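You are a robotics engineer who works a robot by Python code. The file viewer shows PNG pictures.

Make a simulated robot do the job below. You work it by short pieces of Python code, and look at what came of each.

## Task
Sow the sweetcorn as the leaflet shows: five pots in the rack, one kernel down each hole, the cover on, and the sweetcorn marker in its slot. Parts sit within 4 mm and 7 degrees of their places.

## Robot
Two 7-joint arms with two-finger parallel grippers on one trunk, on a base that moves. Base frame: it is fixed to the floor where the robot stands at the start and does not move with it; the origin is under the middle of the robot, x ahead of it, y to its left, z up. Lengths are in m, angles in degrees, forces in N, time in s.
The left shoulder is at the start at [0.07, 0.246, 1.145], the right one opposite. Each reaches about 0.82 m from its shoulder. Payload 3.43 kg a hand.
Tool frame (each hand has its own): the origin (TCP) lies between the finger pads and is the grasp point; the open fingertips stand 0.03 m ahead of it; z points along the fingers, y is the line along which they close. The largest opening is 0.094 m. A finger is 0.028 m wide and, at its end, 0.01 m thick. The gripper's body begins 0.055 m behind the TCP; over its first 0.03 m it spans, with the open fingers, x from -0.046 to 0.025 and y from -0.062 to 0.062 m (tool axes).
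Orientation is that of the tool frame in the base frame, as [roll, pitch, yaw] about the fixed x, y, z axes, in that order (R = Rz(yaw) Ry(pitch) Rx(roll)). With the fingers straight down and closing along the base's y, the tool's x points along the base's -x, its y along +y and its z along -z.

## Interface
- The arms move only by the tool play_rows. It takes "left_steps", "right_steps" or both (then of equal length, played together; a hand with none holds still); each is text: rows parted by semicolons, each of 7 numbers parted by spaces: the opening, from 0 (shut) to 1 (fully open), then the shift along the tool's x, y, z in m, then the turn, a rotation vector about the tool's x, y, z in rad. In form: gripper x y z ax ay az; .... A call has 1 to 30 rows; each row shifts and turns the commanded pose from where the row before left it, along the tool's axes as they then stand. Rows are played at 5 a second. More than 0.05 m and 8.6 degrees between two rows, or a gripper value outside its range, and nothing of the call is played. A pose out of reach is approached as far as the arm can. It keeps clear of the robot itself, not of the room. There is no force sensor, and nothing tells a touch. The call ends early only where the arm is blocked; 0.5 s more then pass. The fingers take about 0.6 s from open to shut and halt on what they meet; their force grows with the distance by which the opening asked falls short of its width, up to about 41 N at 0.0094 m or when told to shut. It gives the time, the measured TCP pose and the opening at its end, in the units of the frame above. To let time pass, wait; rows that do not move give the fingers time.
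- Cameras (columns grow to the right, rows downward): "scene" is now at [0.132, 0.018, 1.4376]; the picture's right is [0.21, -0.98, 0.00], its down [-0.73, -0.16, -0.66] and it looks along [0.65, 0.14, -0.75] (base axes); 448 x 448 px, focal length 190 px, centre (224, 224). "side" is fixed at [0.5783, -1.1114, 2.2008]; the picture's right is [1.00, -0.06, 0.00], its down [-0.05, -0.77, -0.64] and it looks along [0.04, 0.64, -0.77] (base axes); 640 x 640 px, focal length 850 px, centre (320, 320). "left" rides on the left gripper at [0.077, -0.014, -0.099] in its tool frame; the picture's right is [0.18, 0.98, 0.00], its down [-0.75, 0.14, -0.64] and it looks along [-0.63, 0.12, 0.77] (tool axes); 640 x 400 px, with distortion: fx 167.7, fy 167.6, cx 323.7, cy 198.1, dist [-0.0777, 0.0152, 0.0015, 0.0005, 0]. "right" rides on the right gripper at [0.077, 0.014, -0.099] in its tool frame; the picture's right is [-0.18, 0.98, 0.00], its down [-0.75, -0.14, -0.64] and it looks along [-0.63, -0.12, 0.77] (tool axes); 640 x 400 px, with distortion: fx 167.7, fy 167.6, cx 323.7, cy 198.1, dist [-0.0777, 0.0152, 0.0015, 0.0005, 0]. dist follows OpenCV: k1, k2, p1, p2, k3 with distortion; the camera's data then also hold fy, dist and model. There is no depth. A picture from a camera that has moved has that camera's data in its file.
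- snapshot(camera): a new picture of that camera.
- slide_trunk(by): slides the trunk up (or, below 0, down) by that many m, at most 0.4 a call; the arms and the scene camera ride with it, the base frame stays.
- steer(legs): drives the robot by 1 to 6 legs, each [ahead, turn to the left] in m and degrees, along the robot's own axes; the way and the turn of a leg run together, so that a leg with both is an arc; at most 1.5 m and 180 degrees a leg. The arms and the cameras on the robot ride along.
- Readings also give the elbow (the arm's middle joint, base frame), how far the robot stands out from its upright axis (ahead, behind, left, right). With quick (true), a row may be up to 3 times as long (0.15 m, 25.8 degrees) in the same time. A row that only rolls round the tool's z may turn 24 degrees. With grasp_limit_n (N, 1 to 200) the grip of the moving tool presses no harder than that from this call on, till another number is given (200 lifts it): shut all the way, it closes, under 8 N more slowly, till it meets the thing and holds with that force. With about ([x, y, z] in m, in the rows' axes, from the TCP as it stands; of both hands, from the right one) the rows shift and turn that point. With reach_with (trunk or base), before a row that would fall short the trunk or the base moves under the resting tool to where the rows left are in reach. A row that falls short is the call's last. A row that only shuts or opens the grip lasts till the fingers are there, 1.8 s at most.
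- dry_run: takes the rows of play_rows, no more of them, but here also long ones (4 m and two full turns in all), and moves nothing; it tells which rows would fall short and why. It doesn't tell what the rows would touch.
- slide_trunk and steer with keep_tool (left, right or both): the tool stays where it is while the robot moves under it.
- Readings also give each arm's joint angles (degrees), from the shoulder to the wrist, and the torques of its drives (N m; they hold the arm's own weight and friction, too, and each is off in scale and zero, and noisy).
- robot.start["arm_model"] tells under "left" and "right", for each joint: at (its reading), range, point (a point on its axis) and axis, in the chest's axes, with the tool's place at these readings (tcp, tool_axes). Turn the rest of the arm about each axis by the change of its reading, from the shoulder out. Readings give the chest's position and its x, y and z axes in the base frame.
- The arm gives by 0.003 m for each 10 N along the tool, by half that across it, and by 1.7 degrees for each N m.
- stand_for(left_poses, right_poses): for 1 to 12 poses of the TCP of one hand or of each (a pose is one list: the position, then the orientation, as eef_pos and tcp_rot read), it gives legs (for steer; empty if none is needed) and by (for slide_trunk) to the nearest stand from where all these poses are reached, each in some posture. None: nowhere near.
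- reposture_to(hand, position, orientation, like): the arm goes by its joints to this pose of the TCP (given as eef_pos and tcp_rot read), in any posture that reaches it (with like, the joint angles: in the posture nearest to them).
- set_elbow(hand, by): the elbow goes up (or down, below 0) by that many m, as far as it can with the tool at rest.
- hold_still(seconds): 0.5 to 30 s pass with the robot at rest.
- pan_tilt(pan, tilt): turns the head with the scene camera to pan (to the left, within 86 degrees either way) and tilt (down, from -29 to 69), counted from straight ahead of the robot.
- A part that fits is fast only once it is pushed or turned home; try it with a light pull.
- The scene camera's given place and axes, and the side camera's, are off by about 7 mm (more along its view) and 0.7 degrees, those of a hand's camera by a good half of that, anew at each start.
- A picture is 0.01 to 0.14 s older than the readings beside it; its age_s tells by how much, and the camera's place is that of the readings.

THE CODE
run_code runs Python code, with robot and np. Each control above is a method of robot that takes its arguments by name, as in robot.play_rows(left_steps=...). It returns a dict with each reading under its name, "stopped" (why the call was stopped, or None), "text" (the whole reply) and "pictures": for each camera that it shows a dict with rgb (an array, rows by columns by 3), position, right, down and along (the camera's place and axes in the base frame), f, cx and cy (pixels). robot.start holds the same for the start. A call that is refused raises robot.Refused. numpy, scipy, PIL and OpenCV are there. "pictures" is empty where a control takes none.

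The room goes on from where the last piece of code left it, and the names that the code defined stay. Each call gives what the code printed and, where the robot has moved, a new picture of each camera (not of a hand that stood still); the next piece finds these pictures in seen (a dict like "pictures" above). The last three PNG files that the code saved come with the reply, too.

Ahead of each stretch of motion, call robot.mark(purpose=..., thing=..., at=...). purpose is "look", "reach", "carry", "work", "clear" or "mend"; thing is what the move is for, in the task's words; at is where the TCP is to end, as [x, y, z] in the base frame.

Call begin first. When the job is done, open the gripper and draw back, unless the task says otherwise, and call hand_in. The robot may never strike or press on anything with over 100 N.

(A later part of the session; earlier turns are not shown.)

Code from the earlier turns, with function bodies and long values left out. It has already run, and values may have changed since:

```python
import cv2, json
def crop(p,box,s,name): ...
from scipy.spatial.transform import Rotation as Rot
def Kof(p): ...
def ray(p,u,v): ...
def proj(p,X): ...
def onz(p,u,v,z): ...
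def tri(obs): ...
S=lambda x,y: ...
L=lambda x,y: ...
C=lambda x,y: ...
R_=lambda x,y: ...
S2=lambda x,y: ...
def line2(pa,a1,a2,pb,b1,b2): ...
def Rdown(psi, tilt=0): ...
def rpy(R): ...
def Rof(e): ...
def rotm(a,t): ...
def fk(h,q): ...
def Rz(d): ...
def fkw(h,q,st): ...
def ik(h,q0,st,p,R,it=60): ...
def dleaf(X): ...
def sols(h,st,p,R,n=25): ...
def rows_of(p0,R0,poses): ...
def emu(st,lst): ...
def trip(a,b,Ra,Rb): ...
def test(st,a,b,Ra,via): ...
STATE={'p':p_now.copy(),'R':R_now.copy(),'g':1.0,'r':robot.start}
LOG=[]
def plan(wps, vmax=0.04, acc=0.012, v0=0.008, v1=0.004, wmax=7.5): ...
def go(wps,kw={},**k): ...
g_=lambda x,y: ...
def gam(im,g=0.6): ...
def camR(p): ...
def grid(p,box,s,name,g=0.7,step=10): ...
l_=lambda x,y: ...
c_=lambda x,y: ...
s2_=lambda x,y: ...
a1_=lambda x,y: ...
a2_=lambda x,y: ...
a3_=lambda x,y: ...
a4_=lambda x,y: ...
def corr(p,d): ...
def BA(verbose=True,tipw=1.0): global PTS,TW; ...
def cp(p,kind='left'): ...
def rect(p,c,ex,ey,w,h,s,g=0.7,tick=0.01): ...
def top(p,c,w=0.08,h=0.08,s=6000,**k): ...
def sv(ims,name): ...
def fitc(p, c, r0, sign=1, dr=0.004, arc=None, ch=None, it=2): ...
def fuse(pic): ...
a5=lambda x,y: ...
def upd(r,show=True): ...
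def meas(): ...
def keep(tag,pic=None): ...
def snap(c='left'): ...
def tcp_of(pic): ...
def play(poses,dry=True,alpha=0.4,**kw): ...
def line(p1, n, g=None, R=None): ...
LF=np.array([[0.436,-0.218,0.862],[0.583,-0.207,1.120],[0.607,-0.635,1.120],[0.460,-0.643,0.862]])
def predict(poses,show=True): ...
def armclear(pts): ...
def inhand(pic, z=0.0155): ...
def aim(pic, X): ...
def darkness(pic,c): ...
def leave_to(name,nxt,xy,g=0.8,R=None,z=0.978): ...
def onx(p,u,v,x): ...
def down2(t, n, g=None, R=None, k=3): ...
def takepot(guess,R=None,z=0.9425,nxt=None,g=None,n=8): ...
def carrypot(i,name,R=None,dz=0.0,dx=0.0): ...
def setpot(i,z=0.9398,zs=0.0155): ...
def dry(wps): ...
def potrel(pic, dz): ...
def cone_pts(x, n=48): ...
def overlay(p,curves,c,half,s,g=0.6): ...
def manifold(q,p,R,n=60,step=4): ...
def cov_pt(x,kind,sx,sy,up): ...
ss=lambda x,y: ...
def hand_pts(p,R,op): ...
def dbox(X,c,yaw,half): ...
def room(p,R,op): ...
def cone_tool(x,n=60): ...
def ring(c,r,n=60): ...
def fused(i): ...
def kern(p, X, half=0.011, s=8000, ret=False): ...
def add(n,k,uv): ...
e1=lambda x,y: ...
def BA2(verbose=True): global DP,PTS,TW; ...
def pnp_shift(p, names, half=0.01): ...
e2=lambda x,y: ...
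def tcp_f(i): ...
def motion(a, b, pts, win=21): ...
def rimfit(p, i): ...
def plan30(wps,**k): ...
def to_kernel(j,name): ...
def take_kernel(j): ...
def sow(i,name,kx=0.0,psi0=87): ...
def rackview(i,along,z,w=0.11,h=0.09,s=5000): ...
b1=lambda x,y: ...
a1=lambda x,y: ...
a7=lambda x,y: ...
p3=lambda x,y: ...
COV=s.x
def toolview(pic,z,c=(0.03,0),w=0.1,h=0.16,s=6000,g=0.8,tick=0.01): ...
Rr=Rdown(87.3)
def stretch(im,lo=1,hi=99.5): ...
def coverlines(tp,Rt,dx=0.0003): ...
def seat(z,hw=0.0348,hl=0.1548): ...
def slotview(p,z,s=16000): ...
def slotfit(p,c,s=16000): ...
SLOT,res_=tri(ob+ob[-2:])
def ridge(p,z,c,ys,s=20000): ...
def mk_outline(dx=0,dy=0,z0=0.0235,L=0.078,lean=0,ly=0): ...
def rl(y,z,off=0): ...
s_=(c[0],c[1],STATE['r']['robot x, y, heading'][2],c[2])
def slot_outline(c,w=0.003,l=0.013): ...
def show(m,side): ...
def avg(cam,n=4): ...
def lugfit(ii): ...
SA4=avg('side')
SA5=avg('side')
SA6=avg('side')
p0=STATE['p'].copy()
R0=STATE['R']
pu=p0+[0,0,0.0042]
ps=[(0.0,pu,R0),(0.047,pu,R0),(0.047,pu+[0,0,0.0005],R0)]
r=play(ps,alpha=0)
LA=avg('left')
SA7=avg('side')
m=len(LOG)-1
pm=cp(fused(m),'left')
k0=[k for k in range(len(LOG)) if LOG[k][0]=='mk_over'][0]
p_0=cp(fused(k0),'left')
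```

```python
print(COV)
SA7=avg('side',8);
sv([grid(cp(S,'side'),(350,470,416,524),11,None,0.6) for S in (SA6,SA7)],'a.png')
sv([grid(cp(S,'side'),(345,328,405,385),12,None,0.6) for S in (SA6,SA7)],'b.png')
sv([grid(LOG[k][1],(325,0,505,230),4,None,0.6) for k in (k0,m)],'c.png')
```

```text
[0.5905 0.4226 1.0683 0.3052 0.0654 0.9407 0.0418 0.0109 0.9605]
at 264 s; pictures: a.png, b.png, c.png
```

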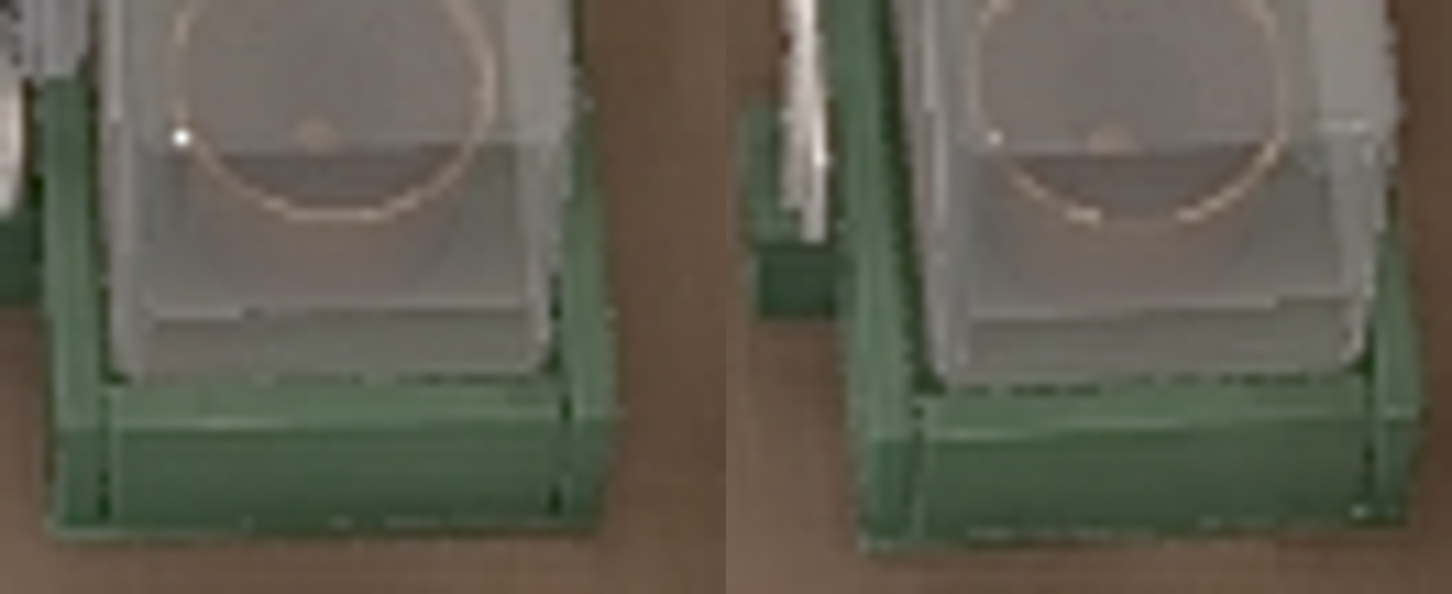

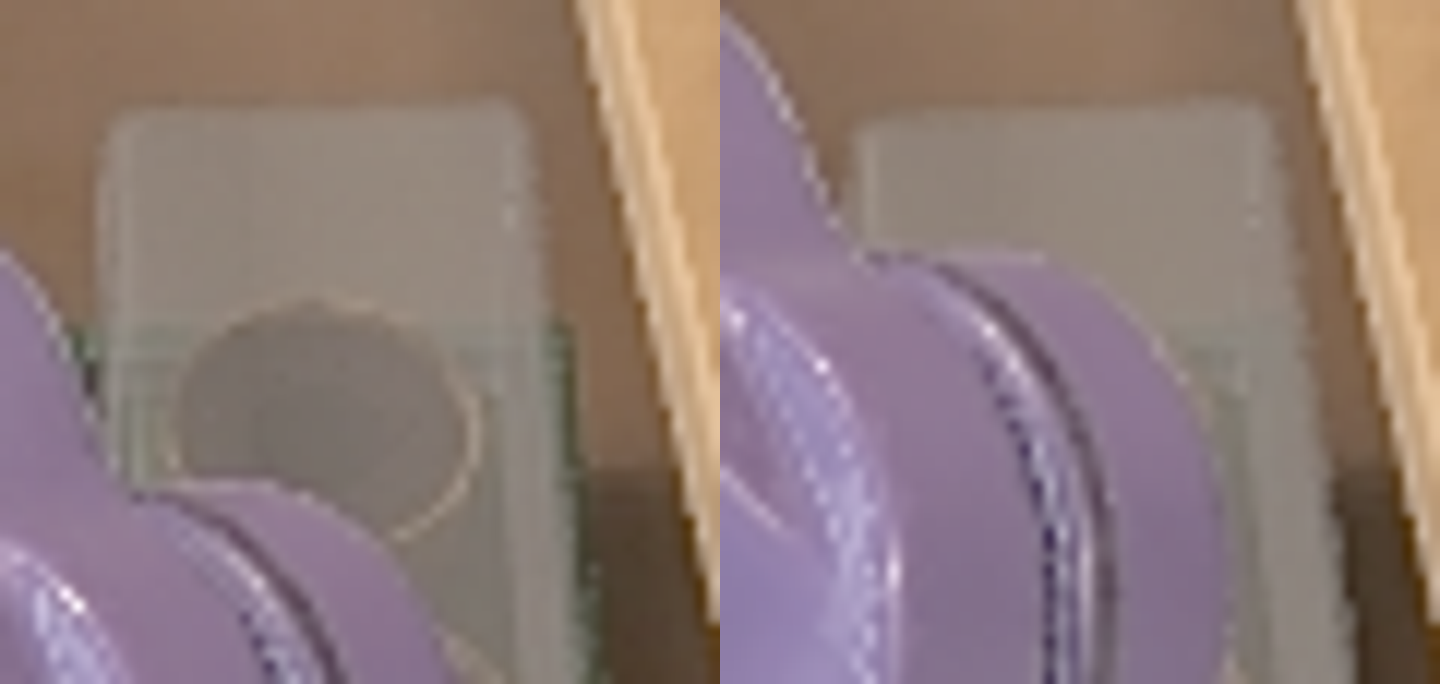

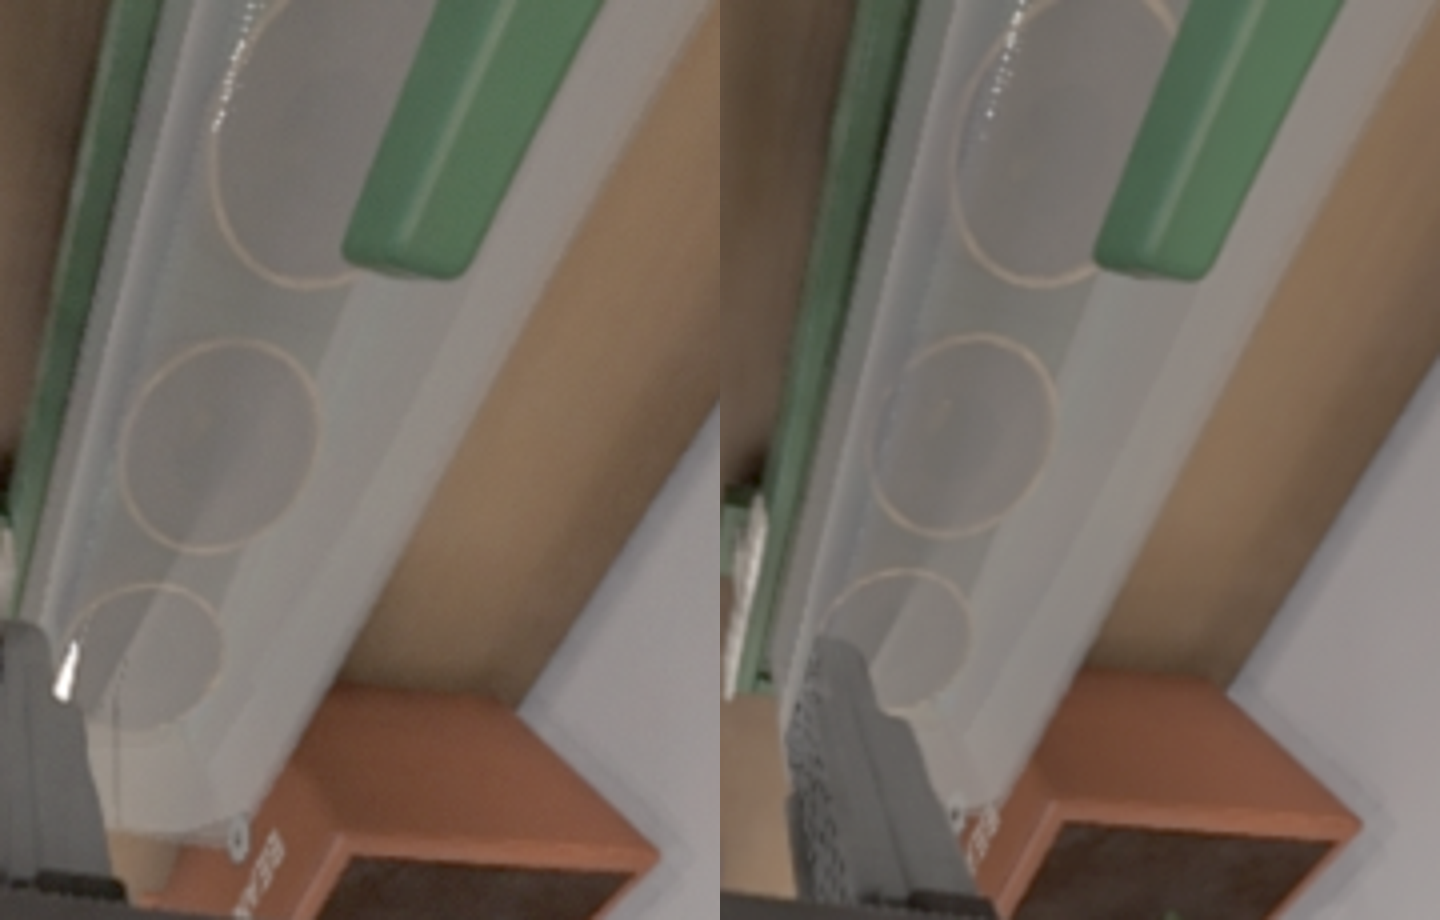

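```python
fin=np.array([0.685,-0.04,1.07])
robot.mark(purpose='clear',thing='rack',at=fin.tolist())
wps=[((0.678,-0.385,1.058),Rr,0.45,0.025),((0.69,-0.27,1.066),Rr,0.45,0.04),(fin,Rdown(89),1.0,0)]
ps=plan30(wps,v0=0.008,v1=0.006);print(len(ps))
q=np.array(STATE['r']['left_joint angles'])
for g,p,R in ps:
    q,e=ik('left',q,s_,p,R);pts=fkw('left',q,s_)[2]
    print(round(g,2),np.round(p,3),'hand-leaflet %.3f'%dleaf(hand_pts(p,R,g*0.094)).min(),'arm axis %.3f'%armclear(pts))
assert min(dleaf(hand_pts(p,R,g*0.094)).min() for g,p,R in ps)>0.02
r=play(ps)
LA=avg('left');keep('final',LA);SA8=avg('side',8)
```

```text
16
0.45 [ 0.672 -0.395  1.026] hand-leaflet 0.027 arm axis 0.124
0.45 [ 0.675 -0.389  1.042] hand-leaflet 0.030 arm axis 0.138
0.45 [ 0.679 -0.373  1.057] hand-leaflet 0.034 arm axis 0.153
0.45 [ 0.682 -0.346  1.061] hand-leaflet 0.039 arm axis 0.159
0.45 [ 0.686 -0.312  1.063] hand-leaflet 0.044 arm axis 0.164
0.45 [ 0.689 -0.273  1.065] hand-leaflet 0.049 arm axis 0.169
0.53 [ 0.689 -0.235  1.067] hand-leaflet 0.052 arm axis 0.172
0.62 [ 0.688 -0.199  1.067] hand-leaflet 0.054 arm axis 0.173
0.7 [ 0.688 -0.167  1.068] hand-leaflet 0.057 arm axis 0.178
0.76 [ 0.687 -0.138  1.068] hand-leaflet 0.070 arm axis 0.186
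0.82 [ 0.687 -0.113  1.069] hand-leaflet 0.088 arm axis 0.197
0.88 [ 0.686 -0.092  1.069] hand-leaflet 0.106 arm axis 0.208
0.92 [ 0.686 -0.074  1.069] hand-leaflet 0.121 arm axis 0.219
0.95 [ 0.685 -0.059  1.07 ] hand-leaflet 0.134 arm axis 0.228
0.98 [ 0.685 -0.048  1.07 ] hand-leaflet 0.143 arm axis 0.235
1.0 [ 0.685 -0.04   1.07 ] hand-leaflet 0.149 arm axis 0.241
t 267.9 stopped None tcp [0.6851, -0.0393, 1.069] [-179.8, 0.0, 89.2] open 0.094 
  q [164.1, 17.3, -18.3, 107.0, 3.5, -62.3, -58.4] elbow [0.4109, 0.0324, 1.4378] chest [0.09, -0.1783, 1.1837]
  rows 16 err mm [ 0.1  0.7 -1. ] deg [0.  0.2 0.2]
at 268 s; pictures: scene, left, side
```

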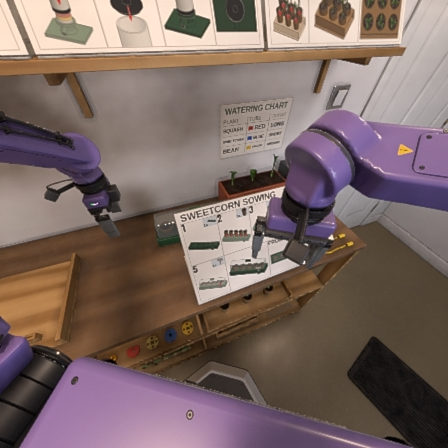

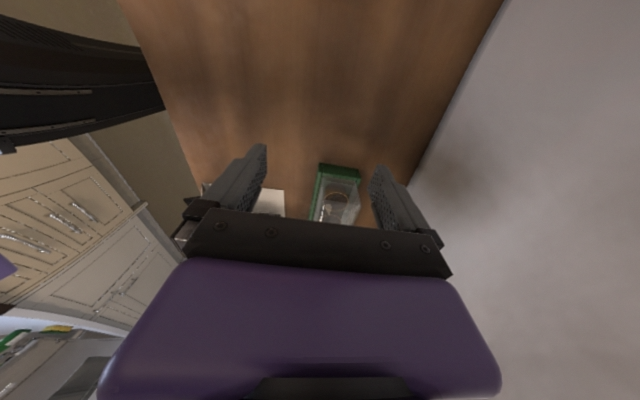

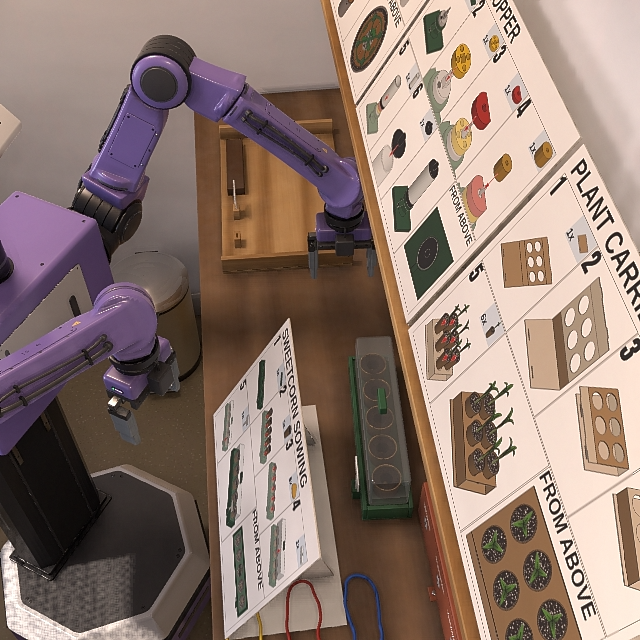

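```python
mf=len(LOG)-1;pf=cp(fused(mf),'left');S8=cp(SA8,'side');S6=cp(SA6,'side')
sv([grid(S8,(340,328,425,528),5,None,0.6),grid(pf,(295,150,375,235),1000/85,None,0.6)],'a.png')
sv([top(S6,(0.726,-0.29,0.966),w=0.13,h=0.38,s=2800),top(S8,(0.726,-0.29,0.966),w=0.13,h=0.38,s=2800),top(S6,(0.726,-0.29,0.8955),w=0.13,h=0.38,s=2800),top(S8,(0.726,-0.29,0.8955),w=0.13,h=0.38,s=2800)],'b.png')
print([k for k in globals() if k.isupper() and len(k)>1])
```

```text
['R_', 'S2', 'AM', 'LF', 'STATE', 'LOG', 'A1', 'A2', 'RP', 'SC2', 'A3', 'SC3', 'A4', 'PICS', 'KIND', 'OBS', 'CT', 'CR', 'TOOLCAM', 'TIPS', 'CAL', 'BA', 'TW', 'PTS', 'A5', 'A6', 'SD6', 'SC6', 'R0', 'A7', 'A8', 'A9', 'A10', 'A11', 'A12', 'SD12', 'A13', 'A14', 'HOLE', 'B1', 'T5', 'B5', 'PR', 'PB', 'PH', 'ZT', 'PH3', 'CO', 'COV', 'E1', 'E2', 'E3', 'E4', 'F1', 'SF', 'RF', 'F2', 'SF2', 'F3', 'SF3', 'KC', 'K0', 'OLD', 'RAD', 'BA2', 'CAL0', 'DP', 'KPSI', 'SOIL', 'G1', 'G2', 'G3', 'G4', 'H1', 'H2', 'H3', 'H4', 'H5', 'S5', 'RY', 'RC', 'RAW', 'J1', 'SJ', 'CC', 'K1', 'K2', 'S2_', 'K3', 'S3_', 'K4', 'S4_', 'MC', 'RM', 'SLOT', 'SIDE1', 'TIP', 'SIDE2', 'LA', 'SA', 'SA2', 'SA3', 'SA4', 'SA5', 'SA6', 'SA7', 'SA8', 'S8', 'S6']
at 268 s; pictures: a.png, b.png
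```

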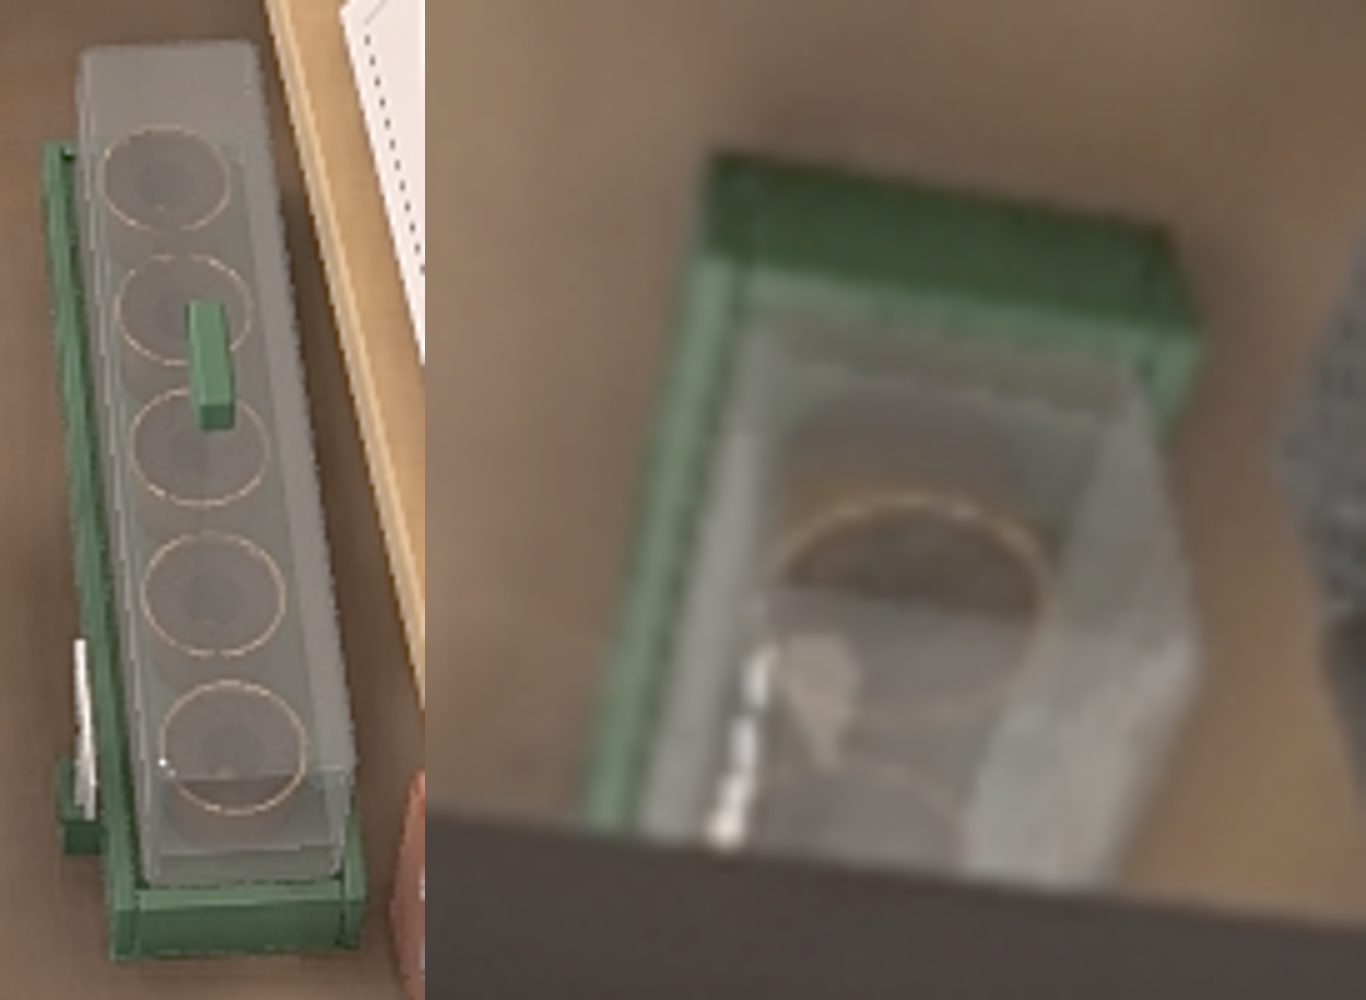

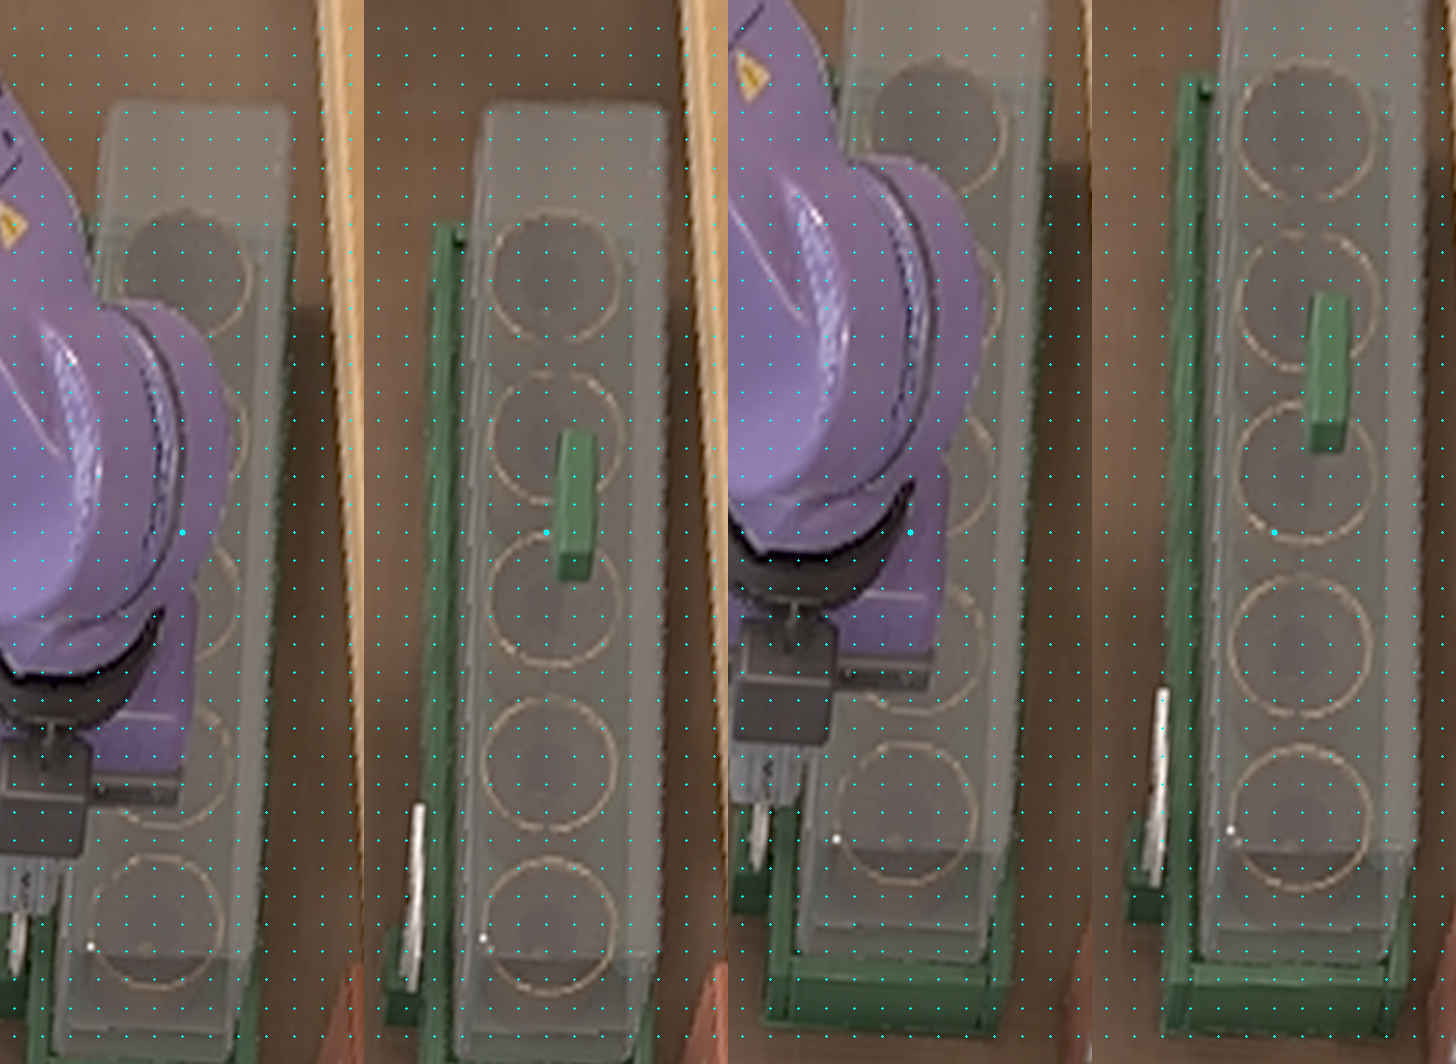

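```python
def box(c,yaw,hw,hl,z,n=24):
    Rm=Rot.from_euler('z',yaw,degrees=True).as_matrix()
    return [np.c_[np.linspace(a,b,n),np.zeros(n)]@Rm.T+[c[0],c[1],z] for a,b in [((-hw,-hl),(hw,-hl)),((-hw,hl),(hw,hl)),((-hw,-hl),(-hw,hl)),((hw,-hl),(hw,hl))]]
rc=(0.7340,-0.2897);ry=-0.9;cc=(0.7356,-0.2905);cy=-0.6
def draw(p,bx,s,sets):
    im=grid(p,bx,s,None,0.6).copy()
    for X,col in sets:
        for q in (proj(p,np.vstack(X))-bx[:2])*s: cv2.circle(im,(int(q[0]),int(q[1])),1,col,-1)
    return im
sets=[(box(rc,ry,0.0435,0.162,0.8955,60)+box(rc,ry,0.0435,0.162,0.861,60),(255,0,0)),(box(cc,cy,0.0327,0.1528,0.966,60)+box(cc,cy,0.0327,0.1528,0.8938,60),(0,255,255))]
sv([draw(pf,(300,155,370,230),12,sets)],'a.png')
# slot in the rack's new pose, marker seated 22.6 mm deep
R_old=Rot.from_euler('z',-2.74,degrees=True).as_matrix();R_new=Rot.from_euler('z',ry,degrees=True).as_matrix()
sl=R_new@R_old.T@(np.array(SLOT)-[0.7260,-0.2897,0])+[rc[0],rc[1],0];print('slot now',sl)
Rm=Rdown(90+ry);Tm=np.r_[sl[:2],0.9665];MO=mk_outline()@Rm.T+Tm;MO=MO[MO[:,2]>0.8875]
pd=cp(fused(mf-1),'left')
sv([draw(pd,(310,112,350,184),12,[([MO],(255,255,0)),([slot_outline(sl)],(255,0,0))]),draw(S8,(345,448,375,502),16,[([MO],(255,0,255)),([slot_outline(sl)],(255,0,0))])],'b.png')
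```

```text
slot now [ 0.6824 -0.3986  0.8875]
at 268 s; pictures: a.png, b.png
```

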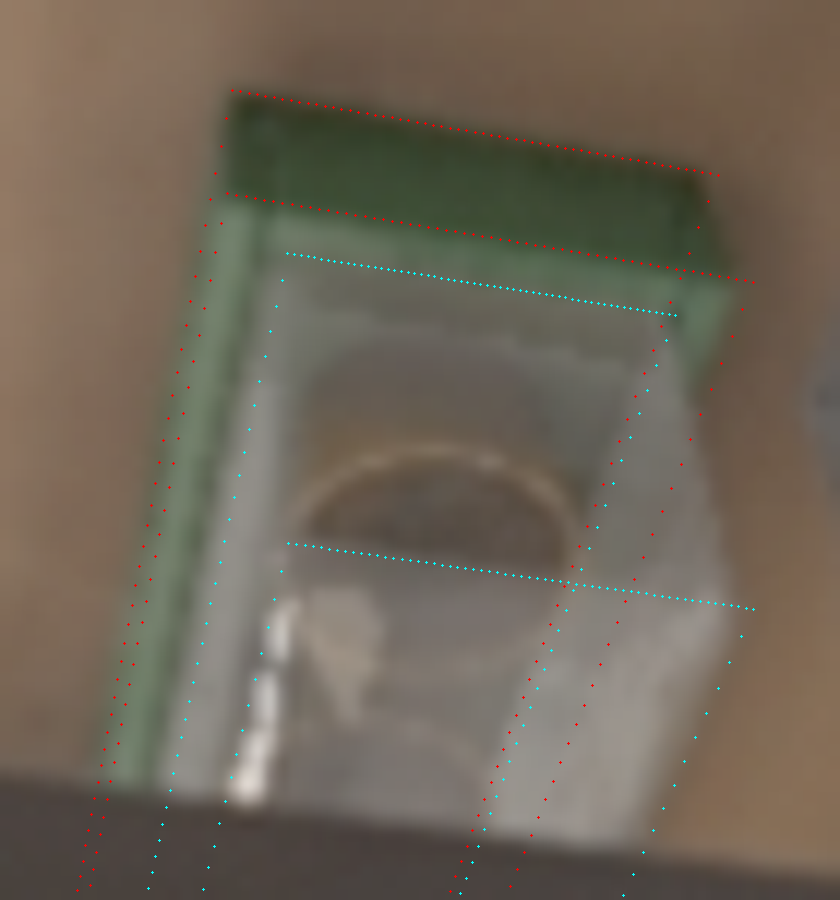

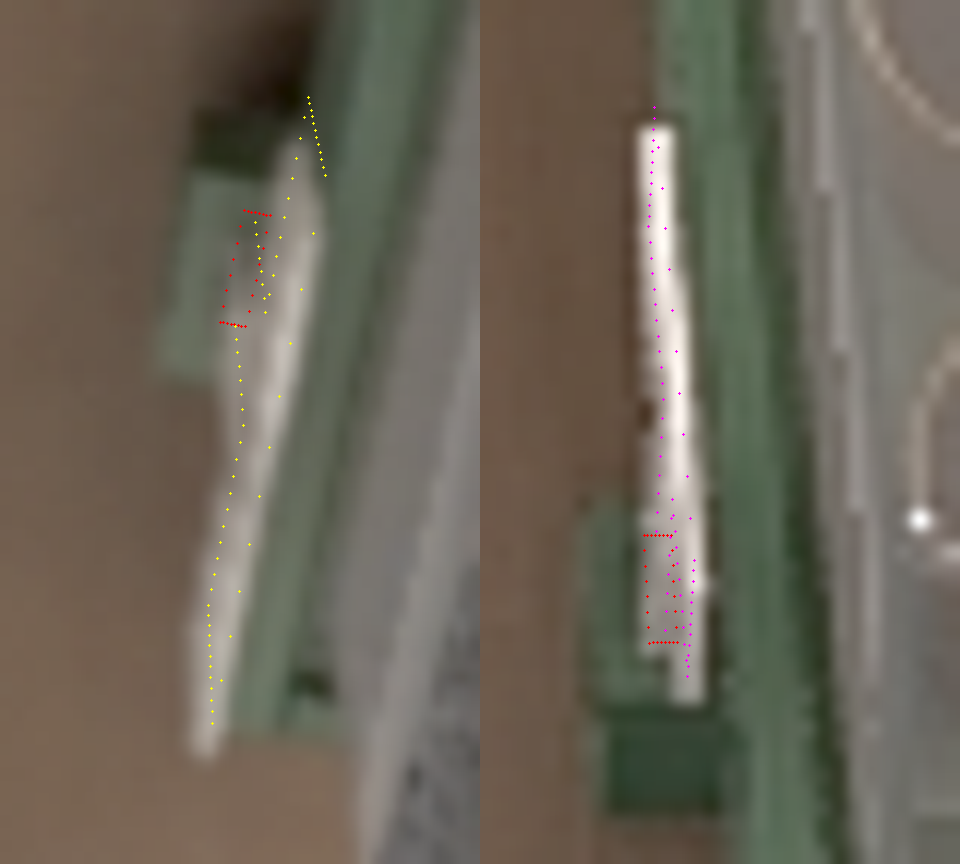

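```python
u=LF[3]-LF[0];v=LF[1]-LF[0];print(LF)
c=(LF[0]+LF[1]+LF[2]+LF[3])/4
eu=u/np.linalg.norm(u);ev=v/np.linalg.norm(v)
if abs(eu[2])>abs(ev[2]): eu,ev=ev,eu
if eu[1]>0: eu=-eu
if ev[2]>0: ev=-ev
sv([rect(S8,c,eu,ev,0.46,0.32,3000,g=0.9,tick=0)],'a.png')
sv([grid(S8,(190,90,440,640),2,None,0.7)],'b.png')
```

```text
[[ 0.436 -0.218  0.862]
 [ 0.583 -0.207  1.12 ]
 [ 0.607 -0.635  1.12 ]
 [ 0.46  -0.643  0.862]]
at 268 s; pictures: a.png, b.png
```

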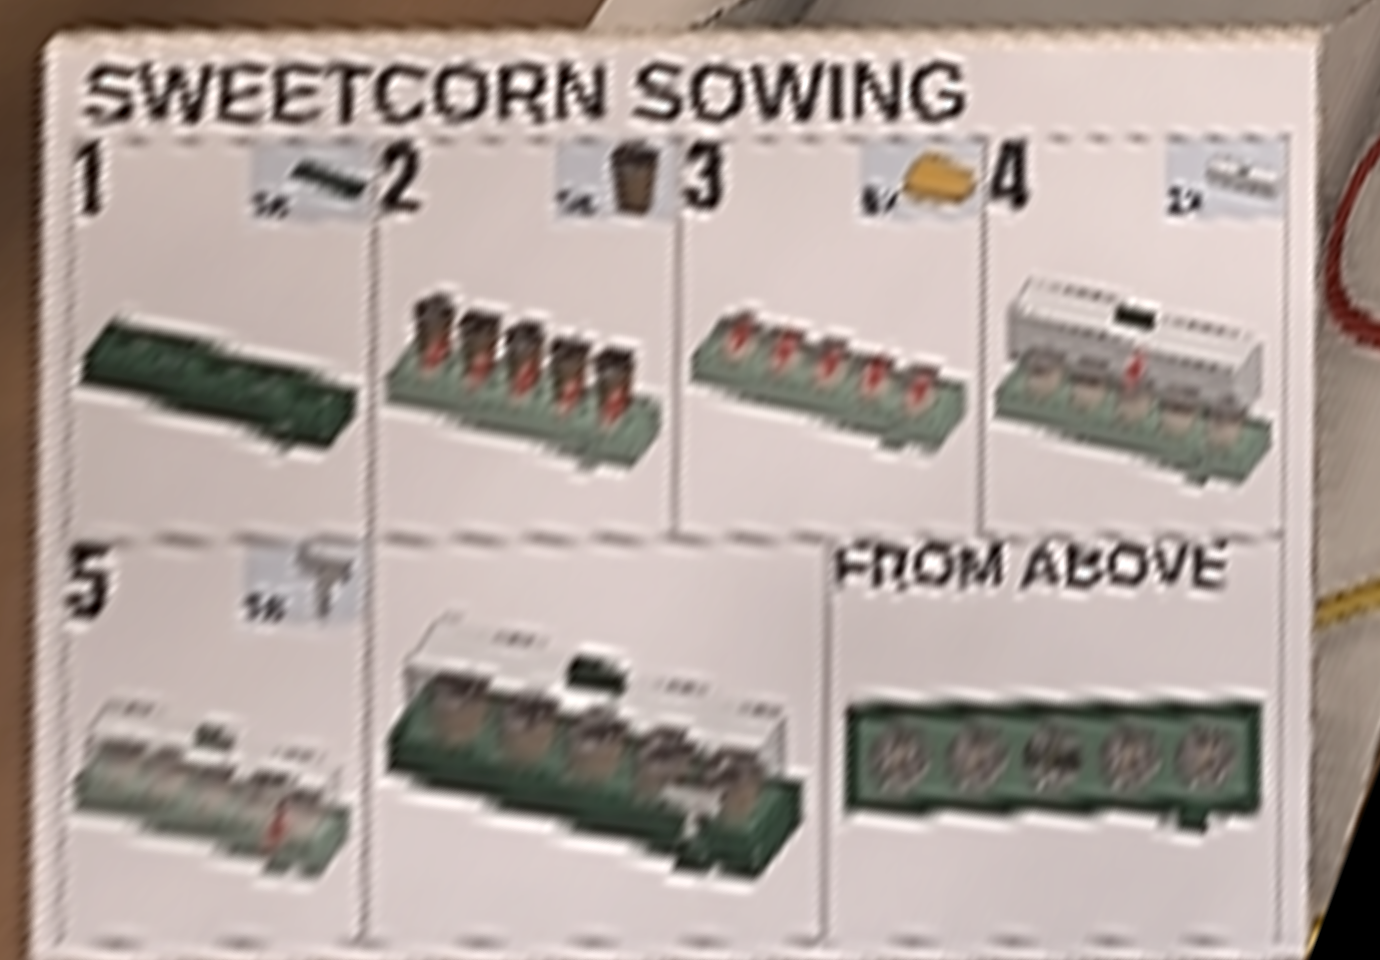

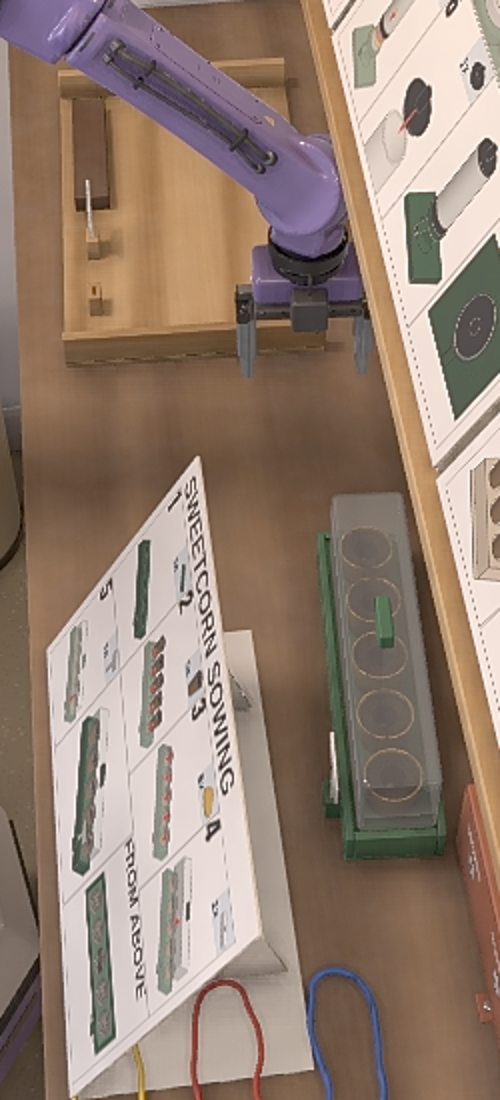

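Request:
hand_in()

```text
Handed in.
```

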